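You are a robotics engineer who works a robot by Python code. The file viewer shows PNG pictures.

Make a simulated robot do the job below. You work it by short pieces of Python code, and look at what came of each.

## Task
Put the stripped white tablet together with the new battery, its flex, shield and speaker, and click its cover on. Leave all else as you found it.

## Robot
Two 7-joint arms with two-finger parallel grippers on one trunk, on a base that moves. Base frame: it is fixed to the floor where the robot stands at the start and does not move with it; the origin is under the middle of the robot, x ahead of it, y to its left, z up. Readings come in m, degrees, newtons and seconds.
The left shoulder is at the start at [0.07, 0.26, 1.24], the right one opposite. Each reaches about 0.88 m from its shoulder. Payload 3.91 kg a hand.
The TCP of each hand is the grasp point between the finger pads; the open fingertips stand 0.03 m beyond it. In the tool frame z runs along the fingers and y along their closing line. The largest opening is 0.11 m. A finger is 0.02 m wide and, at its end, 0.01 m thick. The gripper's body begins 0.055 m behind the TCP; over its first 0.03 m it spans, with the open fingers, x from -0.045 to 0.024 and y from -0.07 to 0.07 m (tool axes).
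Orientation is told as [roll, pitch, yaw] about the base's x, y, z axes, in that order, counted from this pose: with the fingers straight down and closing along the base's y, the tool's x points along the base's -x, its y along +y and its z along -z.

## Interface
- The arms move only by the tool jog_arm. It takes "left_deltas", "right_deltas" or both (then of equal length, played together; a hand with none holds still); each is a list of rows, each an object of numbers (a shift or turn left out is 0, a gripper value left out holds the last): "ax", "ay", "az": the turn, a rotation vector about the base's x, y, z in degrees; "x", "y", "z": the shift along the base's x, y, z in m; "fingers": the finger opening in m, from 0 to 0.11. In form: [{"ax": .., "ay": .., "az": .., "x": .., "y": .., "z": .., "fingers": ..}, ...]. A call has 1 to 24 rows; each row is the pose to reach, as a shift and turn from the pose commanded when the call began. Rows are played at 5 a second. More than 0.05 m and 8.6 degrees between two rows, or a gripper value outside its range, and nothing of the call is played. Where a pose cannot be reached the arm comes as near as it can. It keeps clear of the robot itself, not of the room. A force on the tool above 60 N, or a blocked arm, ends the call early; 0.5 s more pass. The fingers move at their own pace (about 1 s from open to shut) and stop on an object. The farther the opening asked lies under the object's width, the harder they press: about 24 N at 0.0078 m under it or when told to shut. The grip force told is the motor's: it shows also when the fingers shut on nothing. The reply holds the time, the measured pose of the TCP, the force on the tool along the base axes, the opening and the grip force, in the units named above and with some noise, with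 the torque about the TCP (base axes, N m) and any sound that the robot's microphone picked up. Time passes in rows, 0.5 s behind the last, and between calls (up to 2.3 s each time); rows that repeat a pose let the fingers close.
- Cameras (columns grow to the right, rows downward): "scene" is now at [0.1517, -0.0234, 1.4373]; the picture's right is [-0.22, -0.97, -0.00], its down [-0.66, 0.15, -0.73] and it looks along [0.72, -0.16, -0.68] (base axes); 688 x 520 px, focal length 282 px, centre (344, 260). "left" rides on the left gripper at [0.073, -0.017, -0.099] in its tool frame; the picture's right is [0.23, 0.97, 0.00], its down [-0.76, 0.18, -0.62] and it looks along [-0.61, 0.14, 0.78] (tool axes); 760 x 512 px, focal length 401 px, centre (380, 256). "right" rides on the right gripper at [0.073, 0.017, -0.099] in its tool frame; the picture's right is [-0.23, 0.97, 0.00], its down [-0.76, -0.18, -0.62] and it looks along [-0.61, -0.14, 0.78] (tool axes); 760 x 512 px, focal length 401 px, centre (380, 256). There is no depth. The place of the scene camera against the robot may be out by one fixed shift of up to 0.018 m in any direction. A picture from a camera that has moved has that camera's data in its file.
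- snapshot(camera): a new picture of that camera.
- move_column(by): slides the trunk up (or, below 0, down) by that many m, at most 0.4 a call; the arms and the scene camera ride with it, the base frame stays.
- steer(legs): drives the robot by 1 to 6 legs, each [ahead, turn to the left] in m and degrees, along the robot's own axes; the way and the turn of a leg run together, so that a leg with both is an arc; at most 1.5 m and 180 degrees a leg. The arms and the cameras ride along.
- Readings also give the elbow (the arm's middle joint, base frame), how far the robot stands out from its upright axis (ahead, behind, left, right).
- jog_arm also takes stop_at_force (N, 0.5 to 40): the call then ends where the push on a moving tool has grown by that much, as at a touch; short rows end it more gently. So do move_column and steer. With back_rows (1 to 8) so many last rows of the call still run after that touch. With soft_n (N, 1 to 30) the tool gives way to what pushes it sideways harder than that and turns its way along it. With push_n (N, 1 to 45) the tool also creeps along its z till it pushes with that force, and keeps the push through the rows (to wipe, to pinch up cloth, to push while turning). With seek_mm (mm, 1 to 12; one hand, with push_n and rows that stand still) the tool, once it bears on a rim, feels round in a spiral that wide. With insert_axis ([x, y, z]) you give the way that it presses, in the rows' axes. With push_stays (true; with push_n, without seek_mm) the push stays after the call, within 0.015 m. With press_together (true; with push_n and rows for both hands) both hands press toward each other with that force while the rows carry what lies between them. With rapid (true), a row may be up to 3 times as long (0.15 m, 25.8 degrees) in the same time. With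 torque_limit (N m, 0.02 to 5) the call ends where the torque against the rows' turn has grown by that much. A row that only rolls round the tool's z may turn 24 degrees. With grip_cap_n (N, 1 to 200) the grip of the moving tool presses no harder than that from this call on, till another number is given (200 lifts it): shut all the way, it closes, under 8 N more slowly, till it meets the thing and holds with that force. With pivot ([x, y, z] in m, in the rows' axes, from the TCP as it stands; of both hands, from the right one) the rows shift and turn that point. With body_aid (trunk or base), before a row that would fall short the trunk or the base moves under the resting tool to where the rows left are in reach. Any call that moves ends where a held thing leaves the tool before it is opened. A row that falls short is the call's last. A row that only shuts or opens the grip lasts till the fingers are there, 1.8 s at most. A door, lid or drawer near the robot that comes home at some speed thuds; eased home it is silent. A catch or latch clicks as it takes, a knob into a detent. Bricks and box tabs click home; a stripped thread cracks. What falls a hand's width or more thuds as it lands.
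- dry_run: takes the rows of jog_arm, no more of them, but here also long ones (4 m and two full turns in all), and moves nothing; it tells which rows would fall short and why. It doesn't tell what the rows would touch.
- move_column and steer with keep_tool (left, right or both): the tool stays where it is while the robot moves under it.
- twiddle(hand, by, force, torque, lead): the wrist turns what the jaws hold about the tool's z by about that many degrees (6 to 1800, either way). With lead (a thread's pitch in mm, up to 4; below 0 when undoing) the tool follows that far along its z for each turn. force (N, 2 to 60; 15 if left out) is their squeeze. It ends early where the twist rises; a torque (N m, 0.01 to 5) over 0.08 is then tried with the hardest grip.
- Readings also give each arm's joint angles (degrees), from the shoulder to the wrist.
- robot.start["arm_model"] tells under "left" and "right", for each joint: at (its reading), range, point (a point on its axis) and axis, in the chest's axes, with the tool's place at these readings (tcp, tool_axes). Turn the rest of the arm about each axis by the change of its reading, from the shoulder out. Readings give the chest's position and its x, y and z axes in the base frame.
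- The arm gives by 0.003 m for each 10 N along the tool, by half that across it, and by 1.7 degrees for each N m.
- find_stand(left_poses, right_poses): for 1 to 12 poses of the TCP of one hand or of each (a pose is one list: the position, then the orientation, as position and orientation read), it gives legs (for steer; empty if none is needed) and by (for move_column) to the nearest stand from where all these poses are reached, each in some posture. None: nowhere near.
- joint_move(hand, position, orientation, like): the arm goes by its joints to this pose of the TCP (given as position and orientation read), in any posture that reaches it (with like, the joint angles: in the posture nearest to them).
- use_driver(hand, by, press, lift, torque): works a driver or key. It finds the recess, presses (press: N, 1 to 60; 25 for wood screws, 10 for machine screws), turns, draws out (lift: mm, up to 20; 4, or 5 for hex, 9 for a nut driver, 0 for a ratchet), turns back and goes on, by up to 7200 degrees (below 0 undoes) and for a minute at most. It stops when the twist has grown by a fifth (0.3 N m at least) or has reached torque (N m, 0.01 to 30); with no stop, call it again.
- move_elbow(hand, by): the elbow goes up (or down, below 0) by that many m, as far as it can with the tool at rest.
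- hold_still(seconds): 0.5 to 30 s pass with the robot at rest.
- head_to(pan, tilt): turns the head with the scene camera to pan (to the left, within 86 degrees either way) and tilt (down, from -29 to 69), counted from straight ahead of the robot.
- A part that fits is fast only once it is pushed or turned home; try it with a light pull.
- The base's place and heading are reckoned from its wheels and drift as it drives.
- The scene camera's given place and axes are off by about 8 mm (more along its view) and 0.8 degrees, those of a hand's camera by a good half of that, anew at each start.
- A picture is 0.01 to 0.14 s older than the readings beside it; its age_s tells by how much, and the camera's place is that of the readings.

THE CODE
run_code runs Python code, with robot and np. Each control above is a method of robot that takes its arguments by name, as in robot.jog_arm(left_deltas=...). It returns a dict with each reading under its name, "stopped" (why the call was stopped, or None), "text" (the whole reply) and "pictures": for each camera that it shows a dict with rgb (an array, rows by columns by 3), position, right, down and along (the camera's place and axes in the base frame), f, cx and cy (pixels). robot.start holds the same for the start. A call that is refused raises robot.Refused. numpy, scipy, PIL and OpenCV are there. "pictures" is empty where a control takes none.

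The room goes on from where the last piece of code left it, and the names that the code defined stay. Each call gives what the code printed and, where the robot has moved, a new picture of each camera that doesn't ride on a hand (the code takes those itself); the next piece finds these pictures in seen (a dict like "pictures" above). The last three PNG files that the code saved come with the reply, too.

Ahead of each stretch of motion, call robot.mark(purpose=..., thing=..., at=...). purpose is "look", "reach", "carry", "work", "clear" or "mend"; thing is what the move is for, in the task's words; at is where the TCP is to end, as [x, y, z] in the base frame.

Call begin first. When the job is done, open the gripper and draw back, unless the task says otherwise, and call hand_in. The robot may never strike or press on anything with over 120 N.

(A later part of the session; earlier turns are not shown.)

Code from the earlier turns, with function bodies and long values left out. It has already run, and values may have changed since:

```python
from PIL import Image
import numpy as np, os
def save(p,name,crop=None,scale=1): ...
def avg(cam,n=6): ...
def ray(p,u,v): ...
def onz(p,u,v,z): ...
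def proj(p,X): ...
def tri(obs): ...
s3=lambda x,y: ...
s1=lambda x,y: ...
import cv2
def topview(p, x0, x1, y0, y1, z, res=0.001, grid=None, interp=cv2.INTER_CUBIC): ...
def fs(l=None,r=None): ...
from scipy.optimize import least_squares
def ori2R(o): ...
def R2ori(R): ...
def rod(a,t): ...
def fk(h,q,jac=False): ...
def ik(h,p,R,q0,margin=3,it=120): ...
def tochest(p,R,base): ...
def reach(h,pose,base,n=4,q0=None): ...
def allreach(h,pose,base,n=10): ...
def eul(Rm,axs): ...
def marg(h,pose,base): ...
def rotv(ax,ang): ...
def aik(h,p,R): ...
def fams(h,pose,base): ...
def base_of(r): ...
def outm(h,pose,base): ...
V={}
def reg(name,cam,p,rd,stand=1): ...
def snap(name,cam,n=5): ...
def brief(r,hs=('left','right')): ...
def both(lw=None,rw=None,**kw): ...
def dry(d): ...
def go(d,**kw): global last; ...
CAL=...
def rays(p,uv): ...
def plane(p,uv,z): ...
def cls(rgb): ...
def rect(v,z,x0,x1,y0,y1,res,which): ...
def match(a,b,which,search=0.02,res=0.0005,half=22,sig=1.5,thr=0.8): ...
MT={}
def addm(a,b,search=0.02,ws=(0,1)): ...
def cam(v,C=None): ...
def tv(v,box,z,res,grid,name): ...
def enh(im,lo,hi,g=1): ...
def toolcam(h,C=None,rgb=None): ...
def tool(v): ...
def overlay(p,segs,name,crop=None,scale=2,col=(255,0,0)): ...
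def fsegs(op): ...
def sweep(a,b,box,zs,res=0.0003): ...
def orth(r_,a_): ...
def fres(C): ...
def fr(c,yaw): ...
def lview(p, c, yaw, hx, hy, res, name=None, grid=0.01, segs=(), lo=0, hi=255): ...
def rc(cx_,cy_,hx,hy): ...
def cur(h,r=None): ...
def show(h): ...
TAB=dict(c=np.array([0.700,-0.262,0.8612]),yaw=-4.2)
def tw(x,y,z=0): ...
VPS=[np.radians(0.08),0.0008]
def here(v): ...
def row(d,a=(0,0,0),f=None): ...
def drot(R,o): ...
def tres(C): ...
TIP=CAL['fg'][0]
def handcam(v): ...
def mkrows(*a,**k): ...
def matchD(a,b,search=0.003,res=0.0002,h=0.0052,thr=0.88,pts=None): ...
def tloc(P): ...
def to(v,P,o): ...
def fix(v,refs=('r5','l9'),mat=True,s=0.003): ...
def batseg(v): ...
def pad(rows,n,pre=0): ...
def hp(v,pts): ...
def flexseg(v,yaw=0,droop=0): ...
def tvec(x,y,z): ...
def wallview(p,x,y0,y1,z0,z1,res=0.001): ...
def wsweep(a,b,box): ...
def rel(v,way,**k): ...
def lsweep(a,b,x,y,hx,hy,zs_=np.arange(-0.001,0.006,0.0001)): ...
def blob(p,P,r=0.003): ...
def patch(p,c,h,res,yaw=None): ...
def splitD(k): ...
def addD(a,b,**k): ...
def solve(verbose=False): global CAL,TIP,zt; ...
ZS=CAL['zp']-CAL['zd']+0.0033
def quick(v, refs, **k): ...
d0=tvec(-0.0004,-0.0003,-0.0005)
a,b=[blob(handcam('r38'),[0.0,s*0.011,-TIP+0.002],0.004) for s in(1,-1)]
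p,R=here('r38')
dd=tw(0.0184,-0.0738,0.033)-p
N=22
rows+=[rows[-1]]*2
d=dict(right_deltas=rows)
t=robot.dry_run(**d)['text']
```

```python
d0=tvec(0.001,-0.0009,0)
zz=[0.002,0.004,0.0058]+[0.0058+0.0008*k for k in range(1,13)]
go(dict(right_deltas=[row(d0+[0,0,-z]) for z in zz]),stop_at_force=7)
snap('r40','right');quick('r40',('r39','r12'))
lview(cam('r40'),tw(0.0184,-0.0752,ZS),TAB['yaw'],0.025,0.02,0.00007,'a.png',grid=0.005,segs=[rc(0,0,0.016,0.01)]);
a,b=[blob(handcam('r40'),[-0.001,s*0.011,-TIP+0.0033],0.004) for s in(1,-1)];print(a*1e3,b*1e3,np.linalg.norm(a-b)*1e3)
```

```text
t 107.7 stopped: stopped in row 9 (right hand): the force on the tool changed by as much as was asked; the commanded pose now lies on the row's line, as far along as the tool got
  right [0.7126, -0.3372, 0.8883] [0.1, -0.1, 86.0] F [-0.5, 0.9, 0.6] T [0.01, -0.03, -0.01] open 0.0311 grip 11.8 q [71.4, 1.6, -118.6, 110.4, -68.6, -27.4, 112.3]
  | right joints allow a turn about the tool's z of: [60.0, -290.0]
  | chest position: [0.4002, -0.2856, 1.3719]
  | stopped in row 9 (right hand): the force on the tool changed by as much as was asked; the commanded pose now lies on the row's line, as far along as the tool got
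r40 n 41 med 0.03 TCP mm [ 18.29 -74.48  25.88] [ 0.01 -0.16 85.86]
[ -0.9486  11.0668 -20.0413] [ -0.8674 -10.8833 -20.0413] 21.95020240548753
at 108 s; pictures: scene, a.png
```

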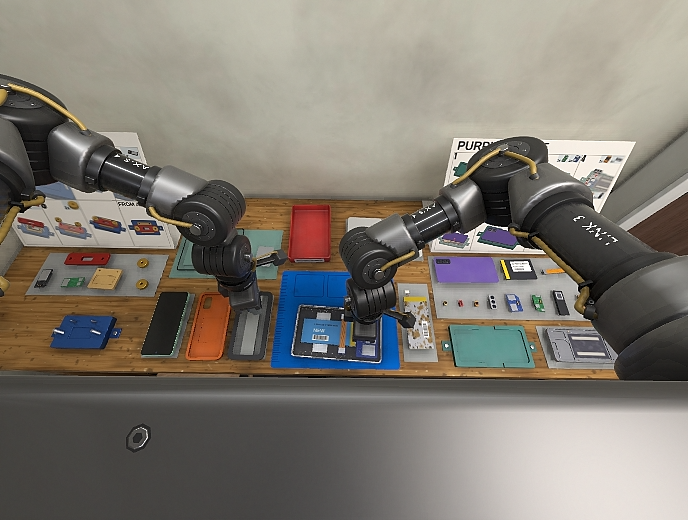

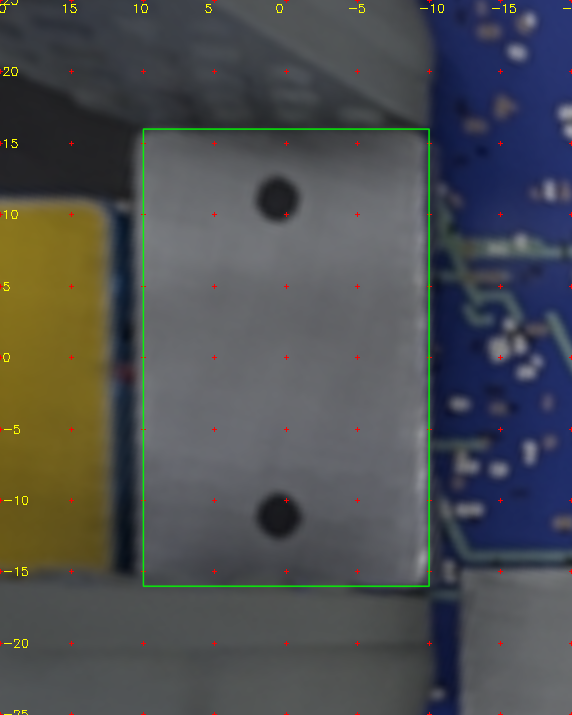

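```python
d0=np.array([0,0,-0.0007])
go(dict(right_deltas=[row(d0),row(d0,f=0.038),row(d0,f=0.038),row([0,0,0.005]),row([0,0,0.005],f=0.0),row([0,0,0.003]),row([0,0,0.002])]))
snap('r41','right');quick('r41',('r40','r12'))
go(dict(right_deltas=[row([0,0,0])]*7),push_n=14)
snap('r42','right');quick('r42',('r40','r12'))
ims=[lview(cam(v),tw(0.0184,-0.0752,ZS),TAB['yaw'],0.025,0.02,0.00007,grid=0.005,segs=[rc(0,0,0.016,0.01)]) for v in('r41','r42')]
Image.fromarray(np.hstack(ims)).save('a.png')
```

```text
t 110.0 stopped: None
  right [0.7139, -0.3383, 0.8906] [0.1, -0.1, 86.0] F [-0.1, 0.0, 2.0] T [-0.01, -0.01, 0.01] open 0.0 grip 16.9 q [71.7, 1.7, -118.3, 110.6, -68.9, -27.2, 112.5]
  | right joints allow a turn about the tool's z of: [60.0, -290.0]
  | chest position: [0.4002, -0.2855, 1.372]
r41 n 36 med 0.03 TCP mm [ 19.24 -74.11  28.26] [ 0.07 -0.21 85.86]
t 111.7 stopped: None
  right [0.7132, -0.3367, 0.8905] [0.0, 0.0, 86.0] F [1.4, -0.2, 15.4] T [-0.05, 0.01, 0.02] open 0.0 grip 17.5 q [71.5, 1.6, -118.2, 110.3, -69.0, -27.1, 112.3]
  | left_mean force: [-0.06, -0.08, 0.02]
  | right_mean force: [0.31, -0.68, 11.97]
  | right joints allow a turn about the tool's z of: [60.0, -290.0]
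  | chest position: [0.3995, -0.2853, 1.3711]
r42 n 39 med 0.03 TCP mm [ 19.19 -73.48  27.52] [-0.01 -0.12 85.86]
at 112 s; pictures: scene, a.png
```

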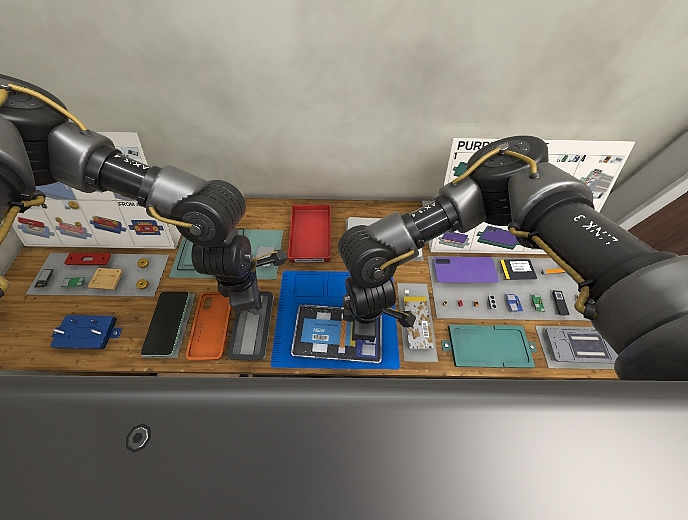

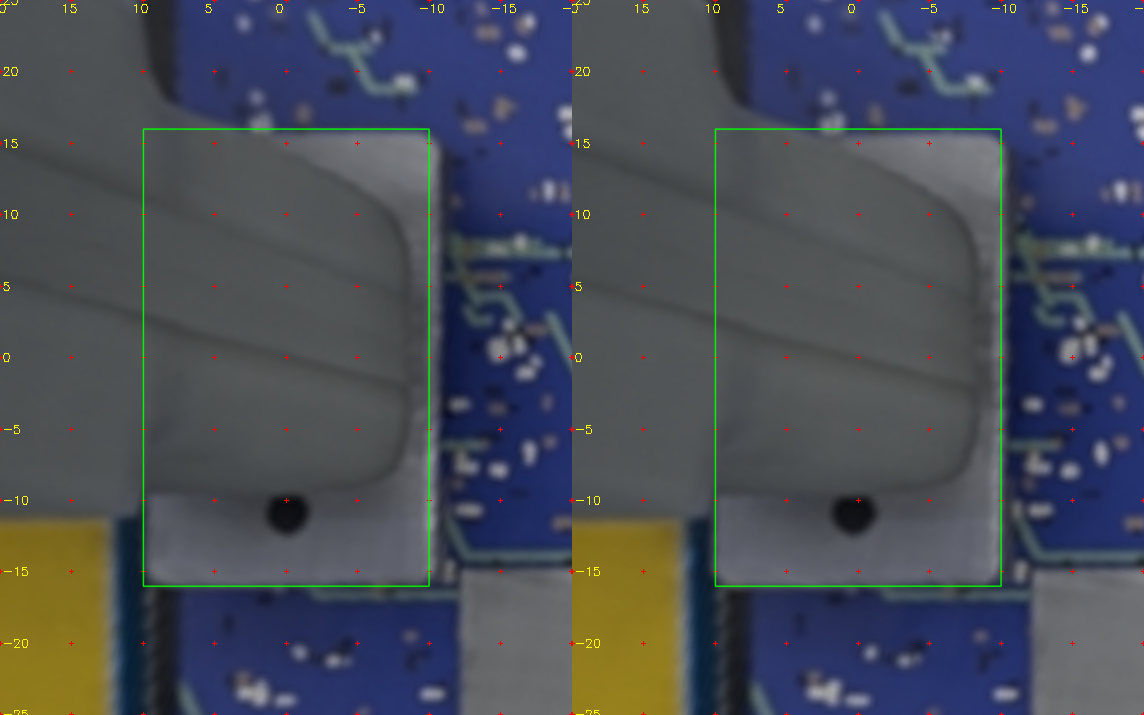

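```python
robot.mark(purpose='clear',thing='shield',at=[0.7132,-0.3367,0.915])
zs_=[0.0012,0.0024,0.0036,0.005,0.007,0.012,0.02,0.028]
go(dict(right_deltas=[row([0,0,z]) for z in zs_]))
snap('r43','right');quick('r43',['r12','r31','r40'])
lview(cam('r43'),tw(0.0184,-0.075,0.0046),TAB['yaw'],0.035,0.035,0.0001,'a.png',grid=0.01,segs=[rc(0,0,0.016,0.010)])
save(V['r43'],'b.png')
```

```text
t 113.7 stopped: None
  right [0.7132, -0.3366, 0.9123] [0.0, -0.1, 86.0] F [0.9, 0.0, -0.2] T [0.03, 0.0, 0.02] open 0.0 grip 17.1 q [74.0, 1.5, -116.6, 114.0, -71.3, -25.6, 116.0]
  | right joints allow a turn about the tool's z of: [50.0, -290.0]
  | chest position: [0.4013, -0.2852, 1.3727]
r43 n 60 med 0.03 TCP mm [ 19.37 -73.67  50.08] [-0.   -0.23 85.89]
at 114 s; pictures: scene, a.png, b.png
```

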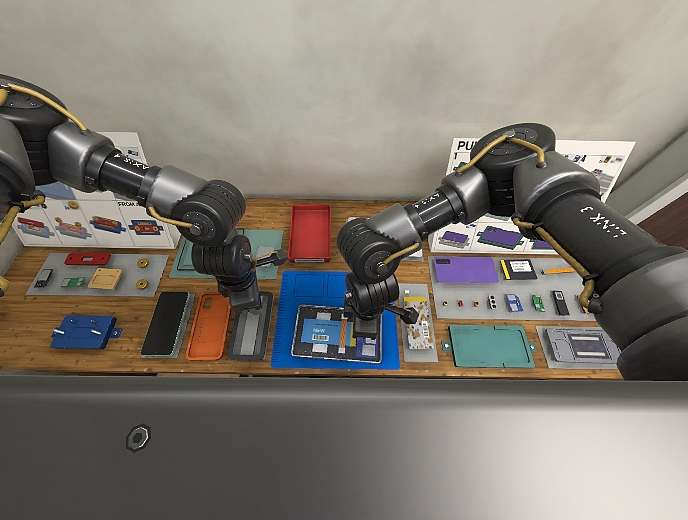

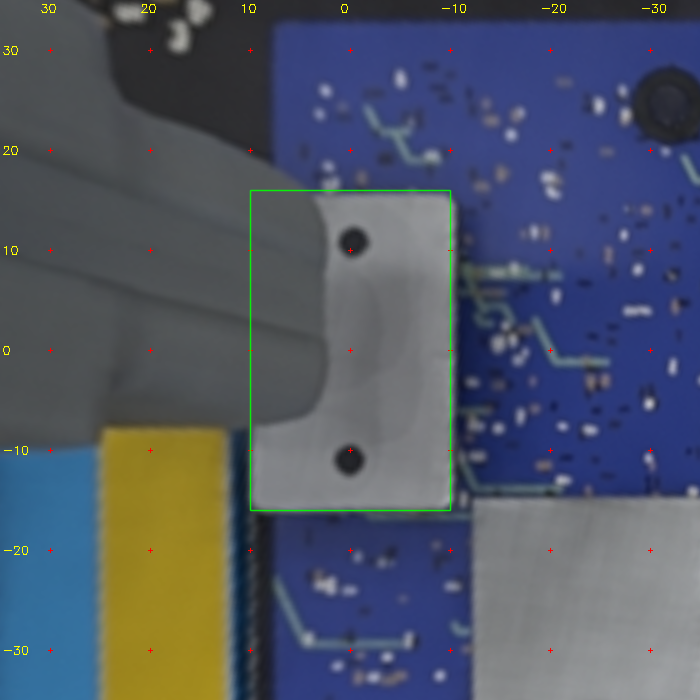

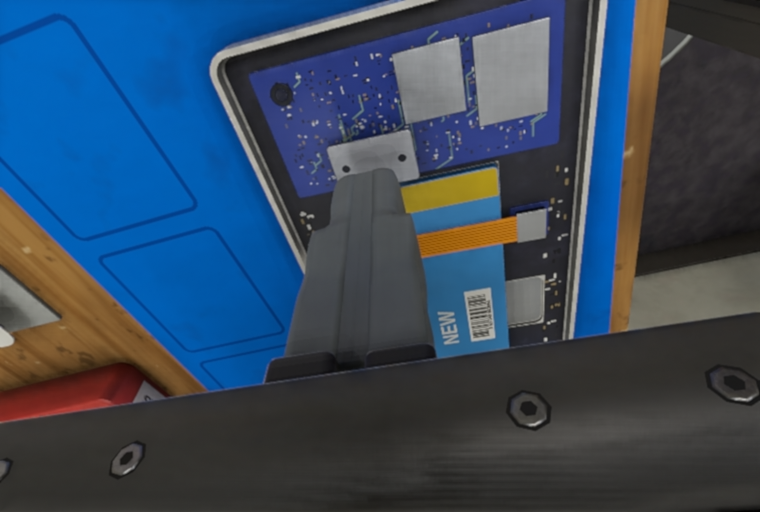

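```python
ims=[]
for v in ['r5','r12']:
    ims.append(lview(cam(v),tw(0,-0.02,0.001),TAB['yaw'],0.07,0.112,0.00018,None,grid=None))
Image.fromarray(np.concatenate(ims,0)).save('a.png')
ims=[]
for v in ['l11','l20']:
    ims.append(lview(cam(v),tw(0,-0.02,0.001),TAB['yaw'],0.07,0.112,0.00018,None,grid=None))
Image.fromarray(np.concatenate(ims,0)).save('b.png')
save(V['s2'],'c.png',scale=2)
```

```text
at 114 s; pictures: a.png, b.png, c.png
```

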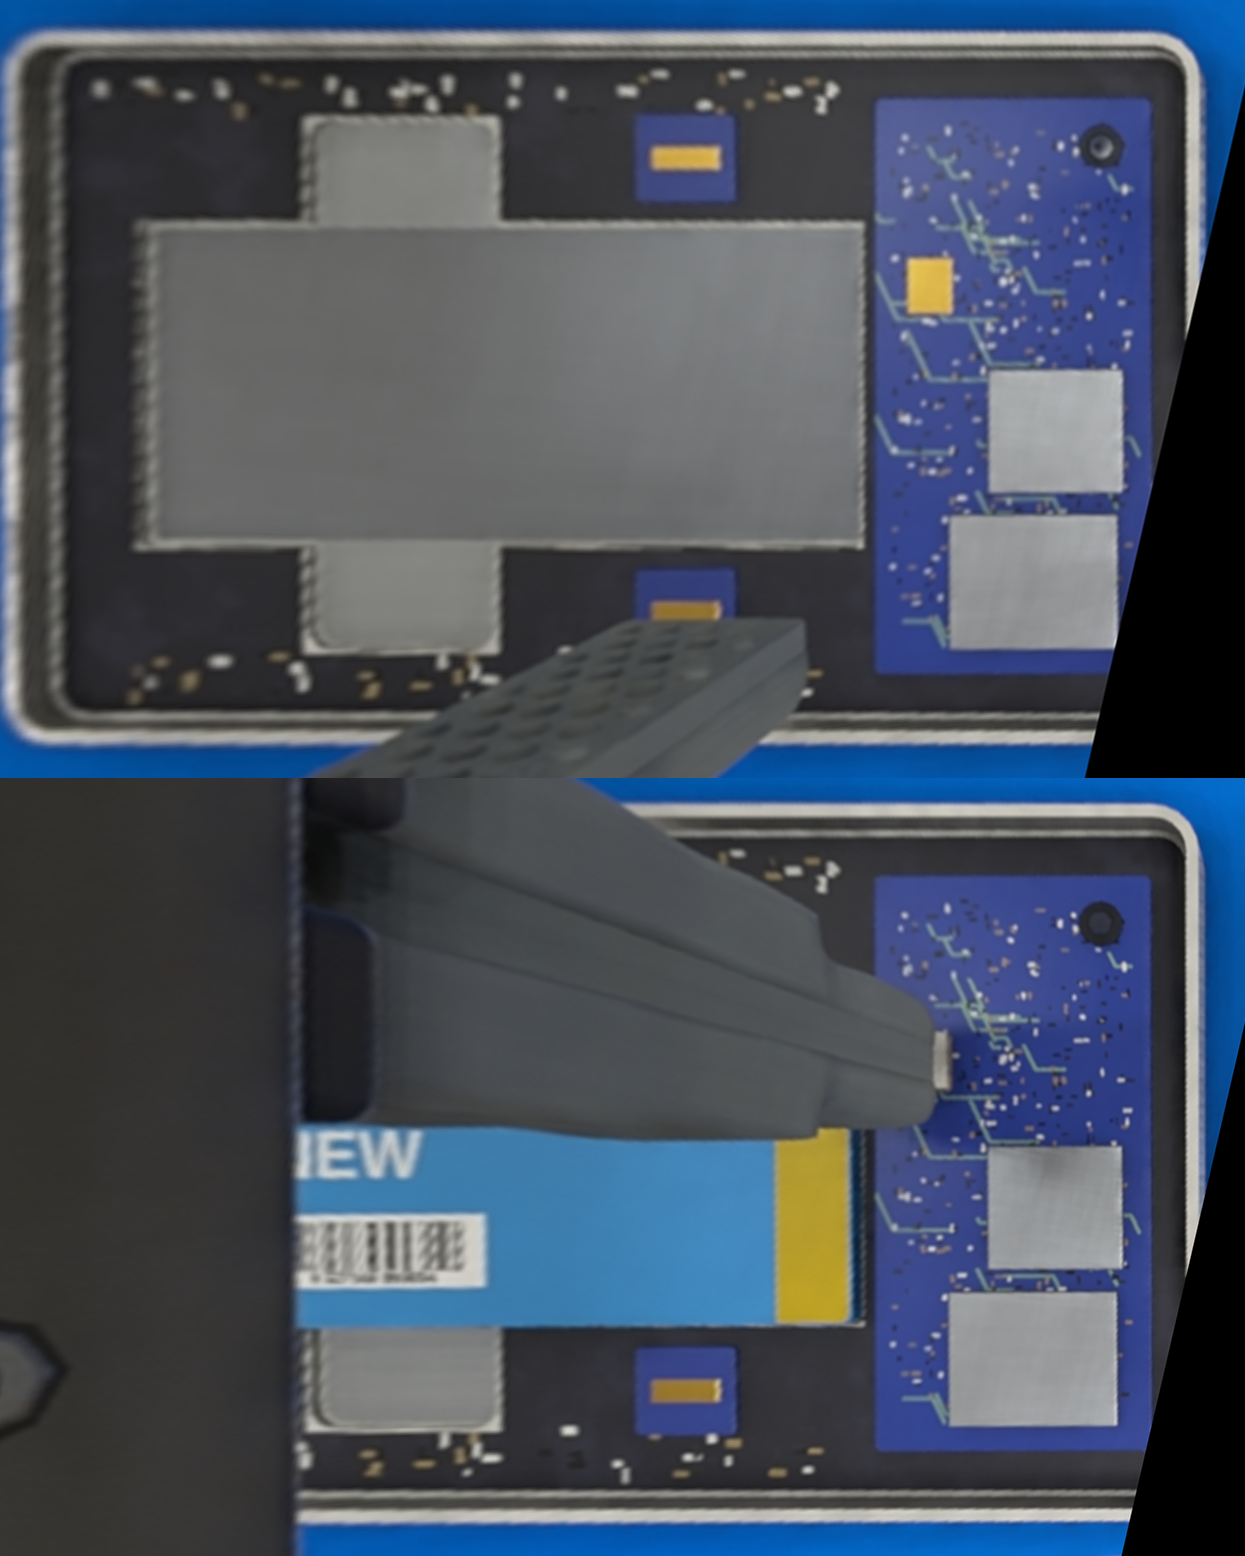

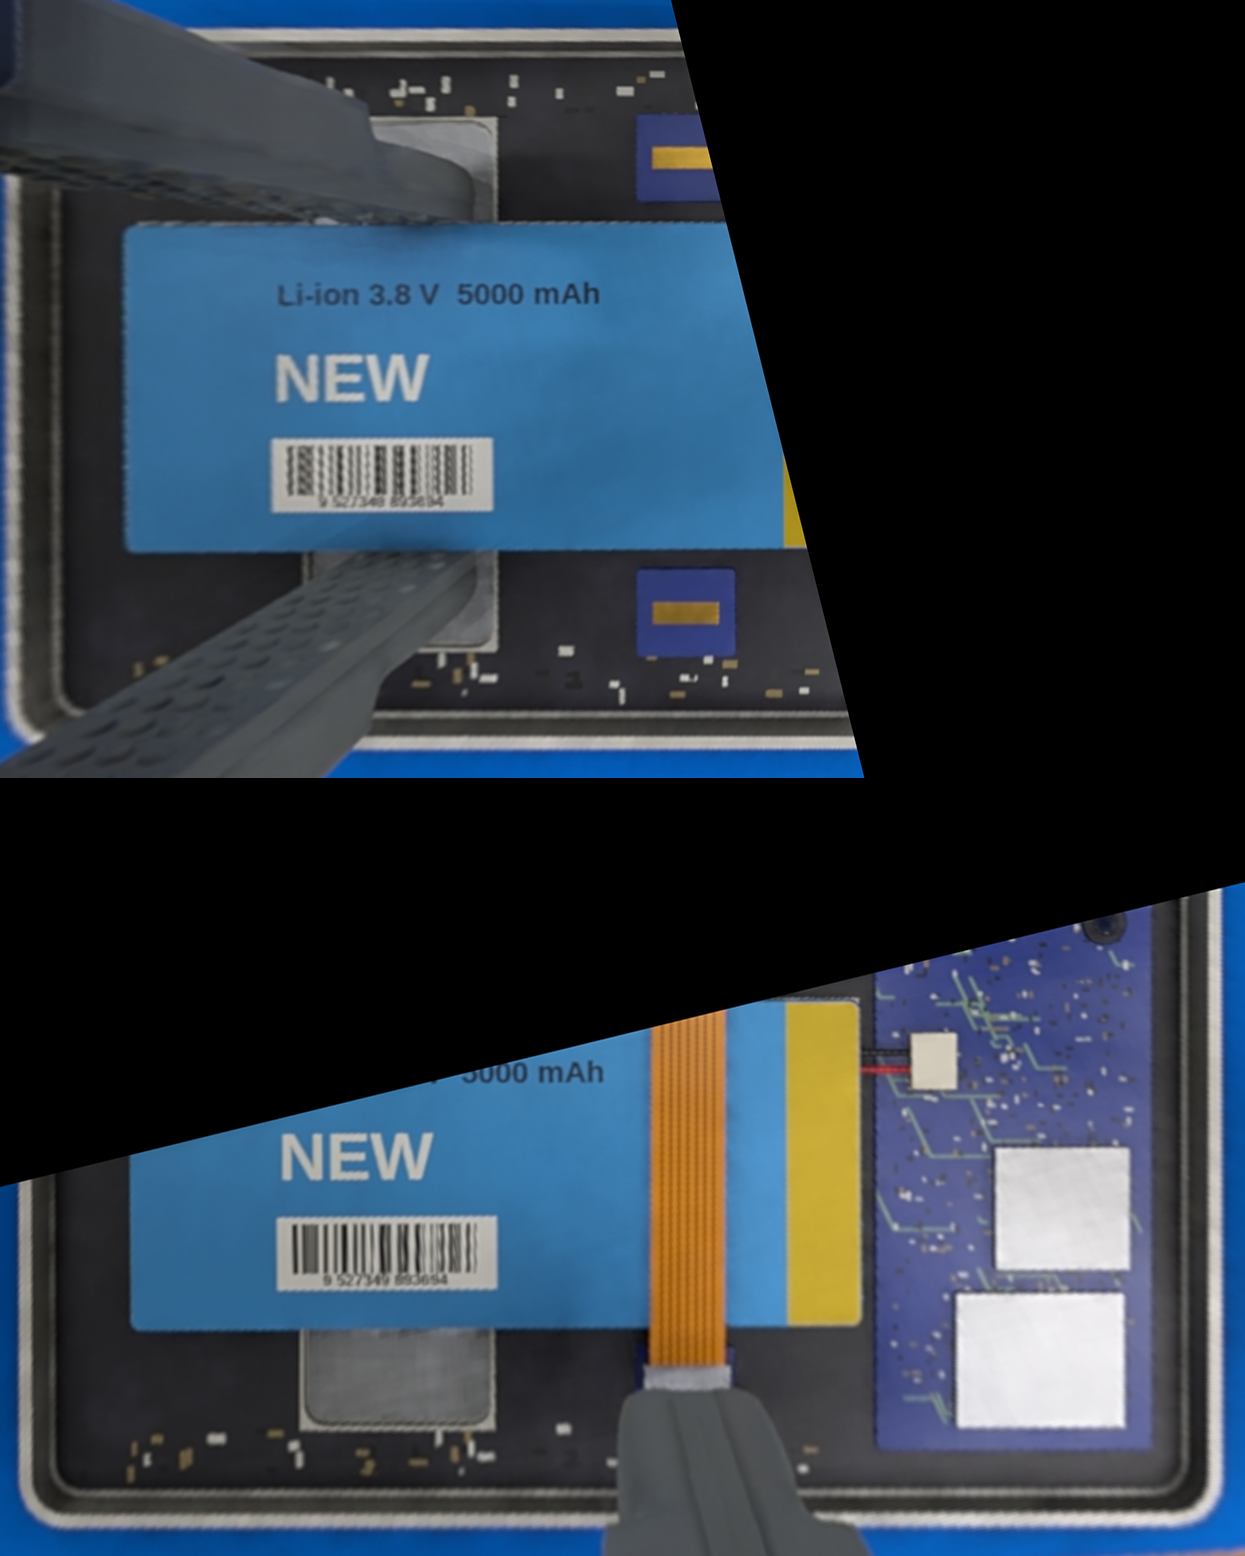

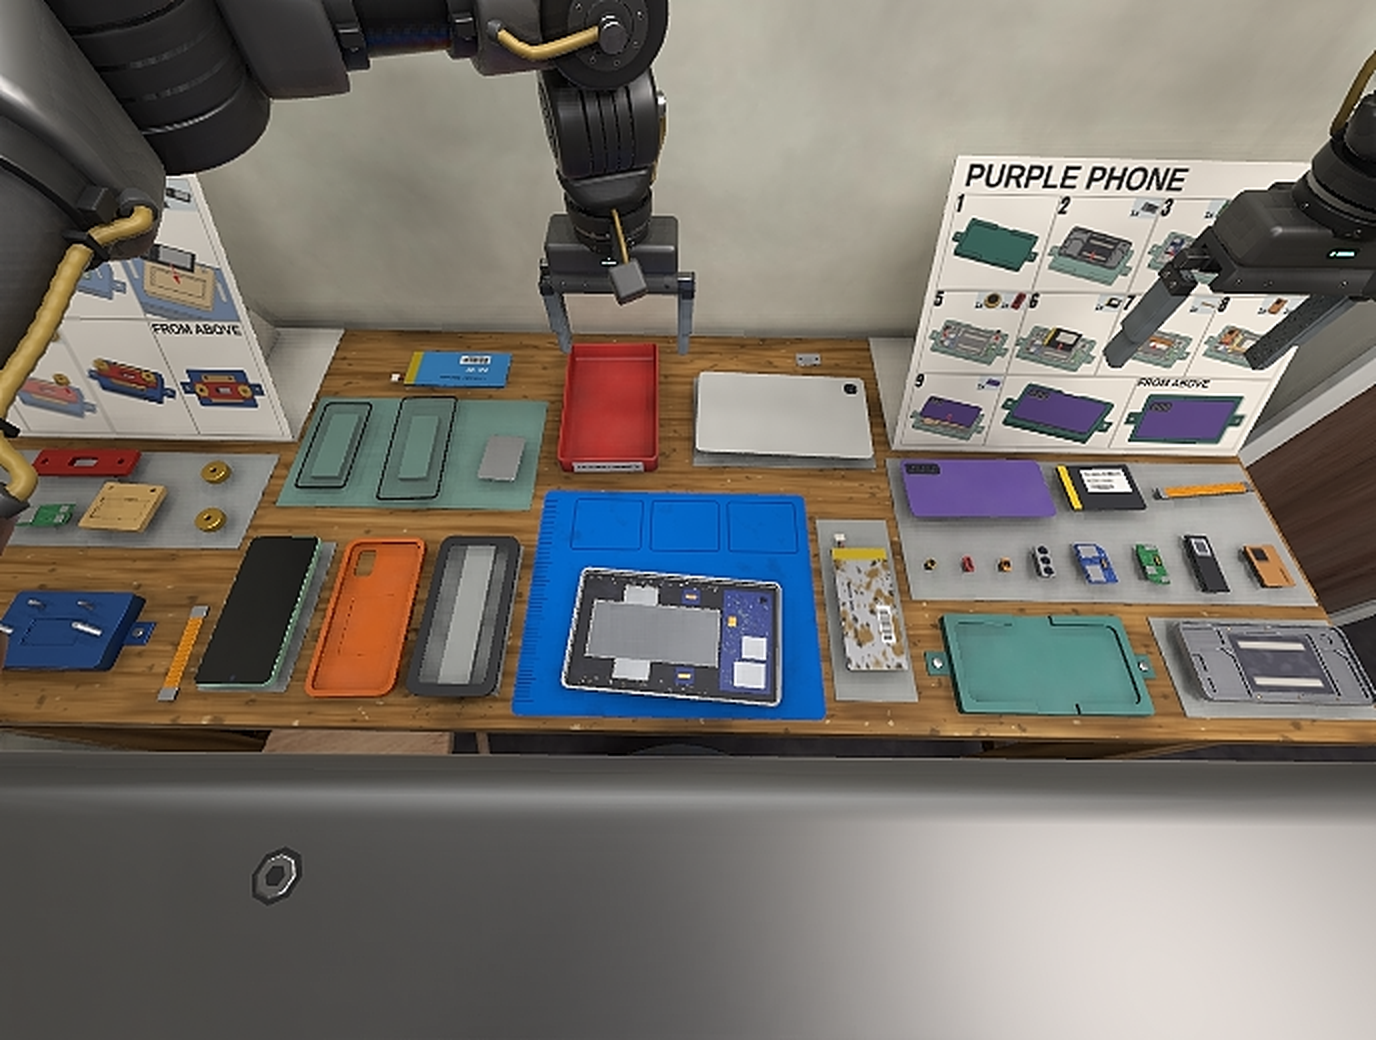

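```python
def sheet(names,name,cols=2,sc=1.0):
    ims=[Image.fromarray(V[n]['rgb']) for n in names];w=int(760*sc);h=int(520*sc)
    S=Image.new('RGB',(w*cols,h*((len(ims)+cols-1)//cols)))
    for i,(im,n) in enumerate(zip(ims,names)):
        a=np.array(im.resize((int(im.width*sc),int(im.height*sc)),Image.LANCZOS));cv2.putText(a,n,(5,25),0,0.8,(255,255,0),2)
        S.paste(Image.fromarray(a),((i%cols)*w,(i//cols)*h))
    S.save(name)
sheet(['l21','l22','l23','l24','l25','l26'],'a.png')
sheet(['l2','l3','r4','r21','r22','r3'],'b.png')
save(V['s15'],'c.png',scale=2)
```

```text
at 114 s; pictures: a.png, b.png, c.png
```

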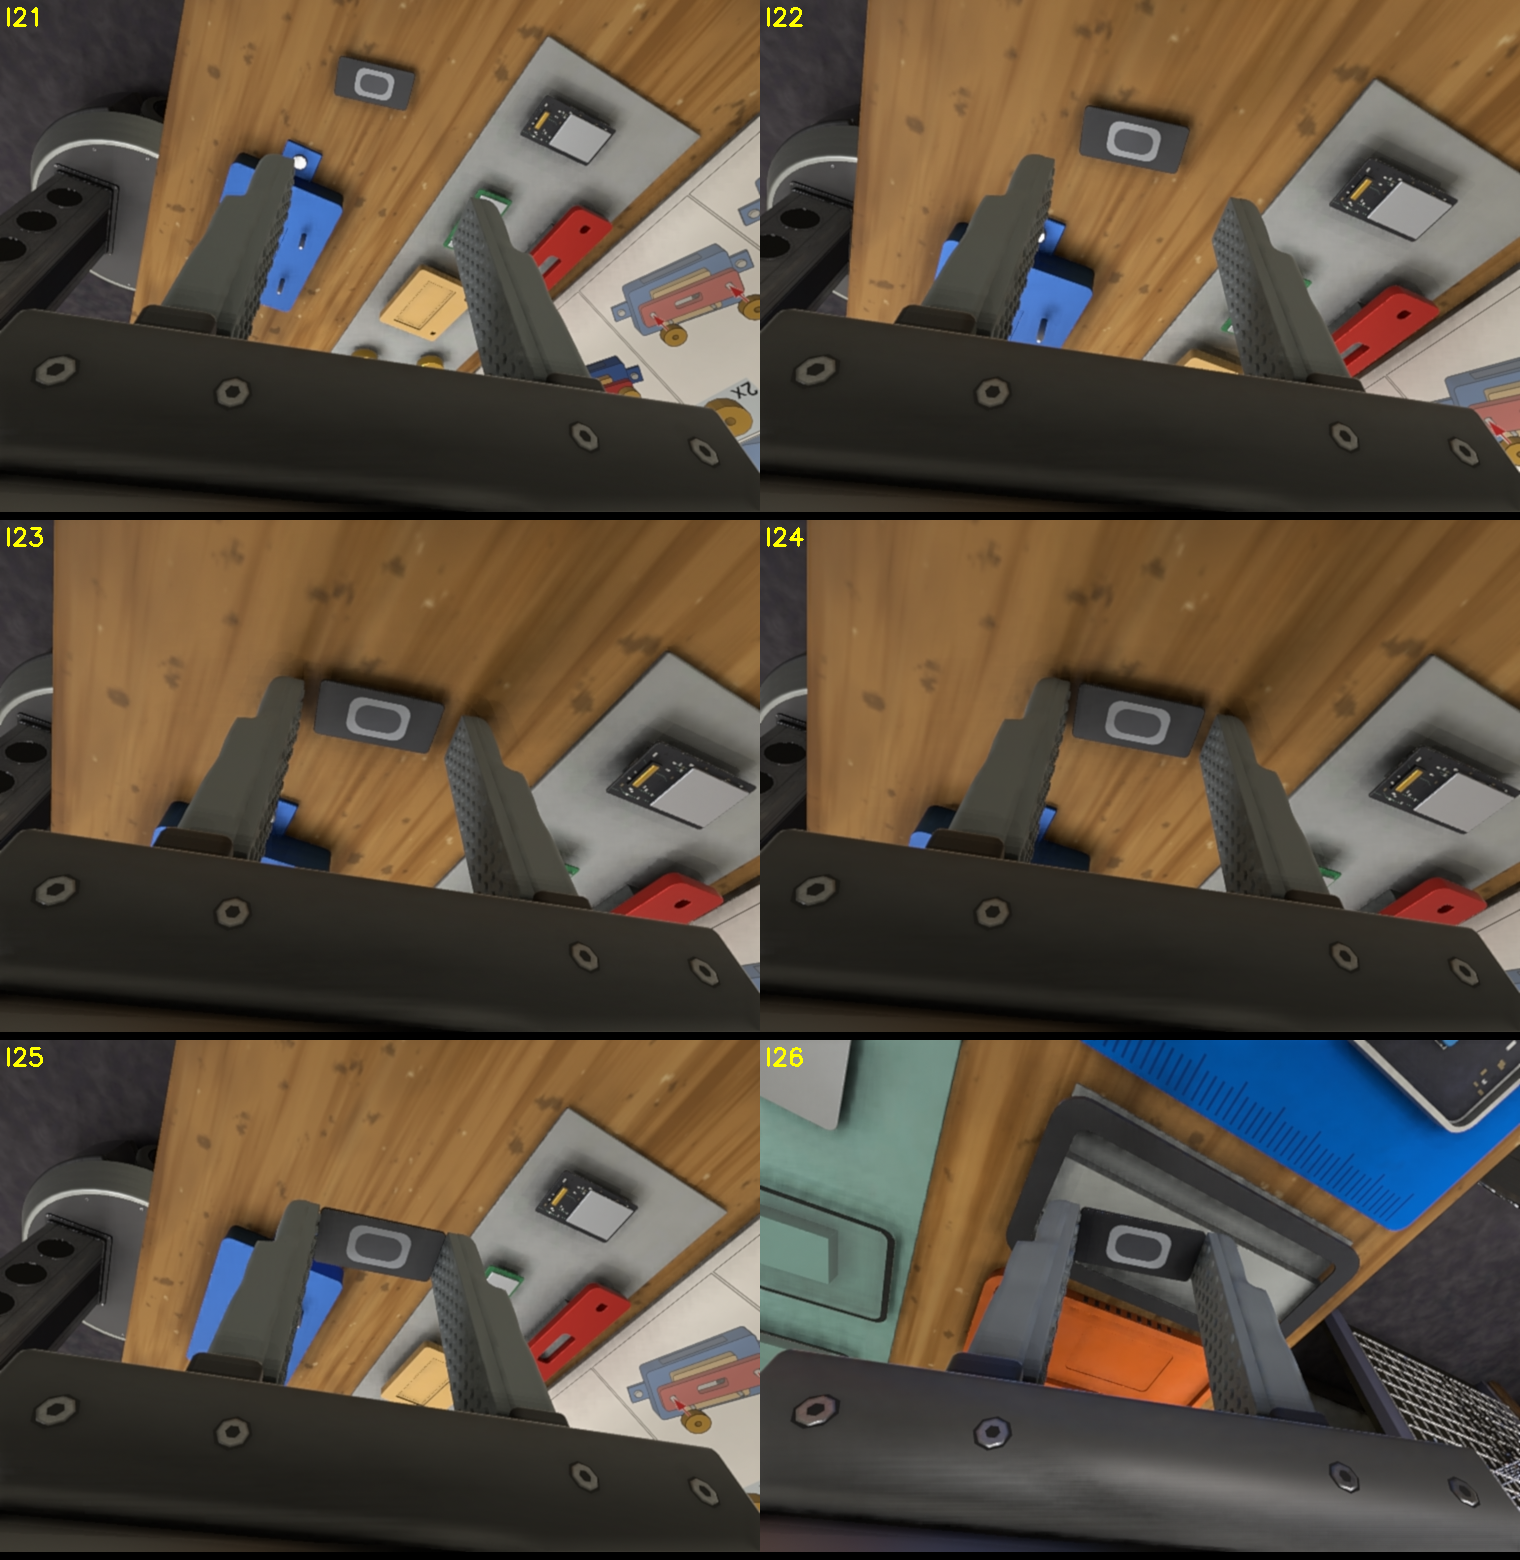

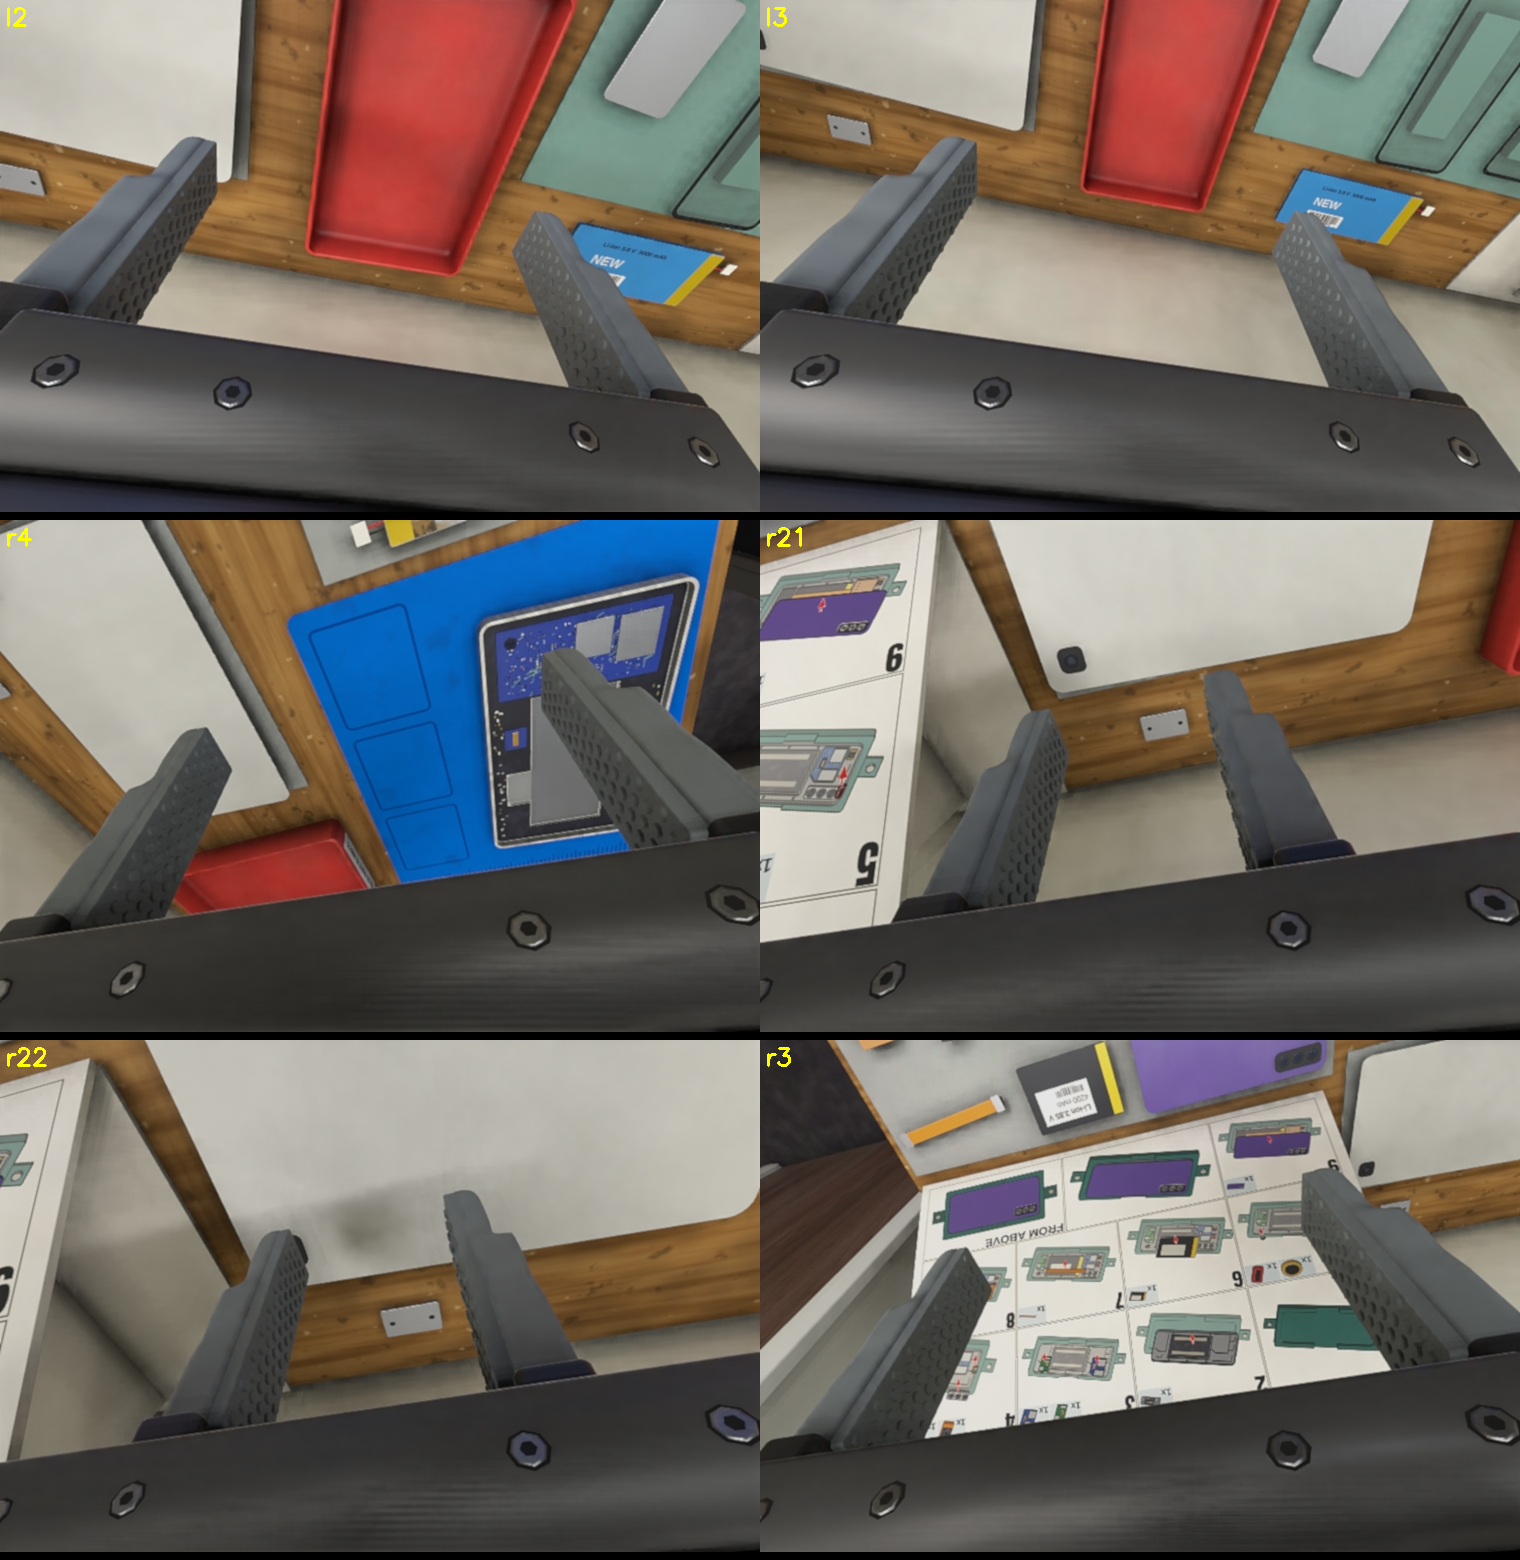

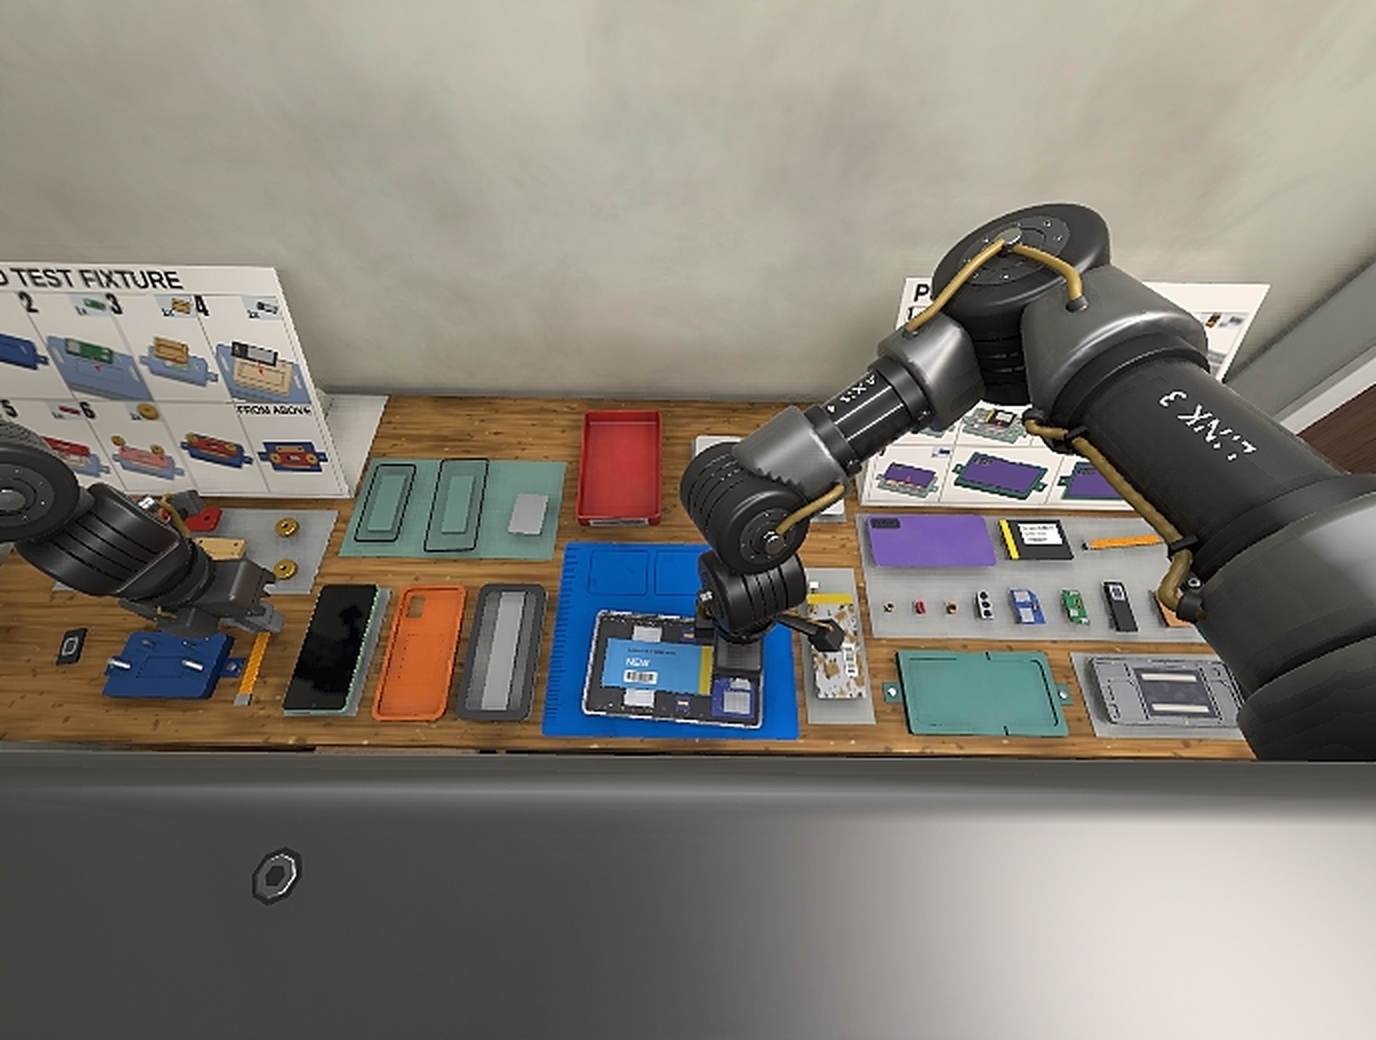

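```python
PL=tw(0.0003,0.0701,0.0257+0.014);print(PL)
PR=[0.74,-0.44,0.945]
d=both([(PL+[0.012,0.03,0.035],[0,0,90],None),(PL,[0,0,85.8],None)],[(PR,[0,0,86],0.08)],step=0.025)
print(len(d['left_deltas']));print(robot.dry_run(**d)['text'])
print(d['left_deltas'][-1],d['right_deltas'][-1])
```

```text
[ 0.7054 -0.1921  0.9018]
7
every row is in reach
{'x': -0.05029603486543677, 'y': -0.1019894626524261, 'z': -0.04100228802897721, 'ax': 0.015050349696775414, 'ay': 0.044399288136432825, 'az': -19.205760144498512} {'x': 0.024781933520253707, 'y': -0.10349092733866799, 'z': 0.032888430446116, 'ax': -0.20879018919309336, 'ay': 0.12401410726809346, 'az': 0.014090255897491783, 'fingers': 0.08}
at 114 s; pictures: scene
```

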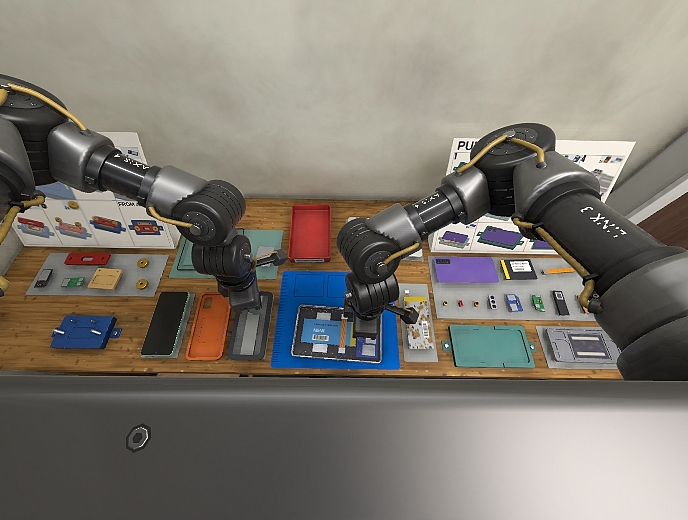

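```python
robot.mark(purpose='carry',thing='speaker',at=list(map(float,tw(0.0003,0.0701,0.0257))))
go(d)
snap('l27','left');snap('r44','right')
quick('l27',['l16','l11','l20','r12']);quick('r44',['r5','r12','r31'])
sheet(['l27','r44'],'a.png')
p,R=here('l27')
lview(cam('l27'),np.r_[tw(0.0003,0.0708)[:2],p[2]-TIP+0.0023],TAB['yaw'],0.035,0.03,0.0001,'b.png',grid=0.01,segs=[rc(0,0,0.02175,0.01075)])
save(V['r44'],'c.png',crop=(200,60,600,360),scale=3)
```

```text
t 115.6 stopped: None
  left [0.7053, -0.1926, 0.902] [0.0, -0.2, 85.7] F [-0.2, 0.0, -1.0] T [-0.03, -0.02, 0.01] open 0.0431 grip 14.1 q [75.5, 5.4, -122.6, 118.6, -66.4, -28.5, -72.9]
  right [0.7391, -0.4405, 0.9494] [0.0, -0.2, 86.1] F [-0.1, 0.4, -0.3] T [-0.01, -0.01, -0.01] open 0.0799 grip 0.1 q [80.5, 18.8, -117.1, 125.8, -69.8, -24.8, 108.7]
  | left joints allow a turn about the tool's z of: [100.0, -240.0]
  | right joints allow a turn about the tool's z of: [60.0, -280.0]
  | chest position: [0.4003, -0.2855, 1.3687]
l27 n 30 med 0.05 TCP mm [-0.08 69.95 39.9 ] [ 0.16 -0.26 85.69]
r44 n 34 med 0.09 TCP mm [  50.79 -174.25   85.49] [ 0.04 -0.25 85.85]
at 116 s; pictures: scene, a.png, b.png, c.png
```

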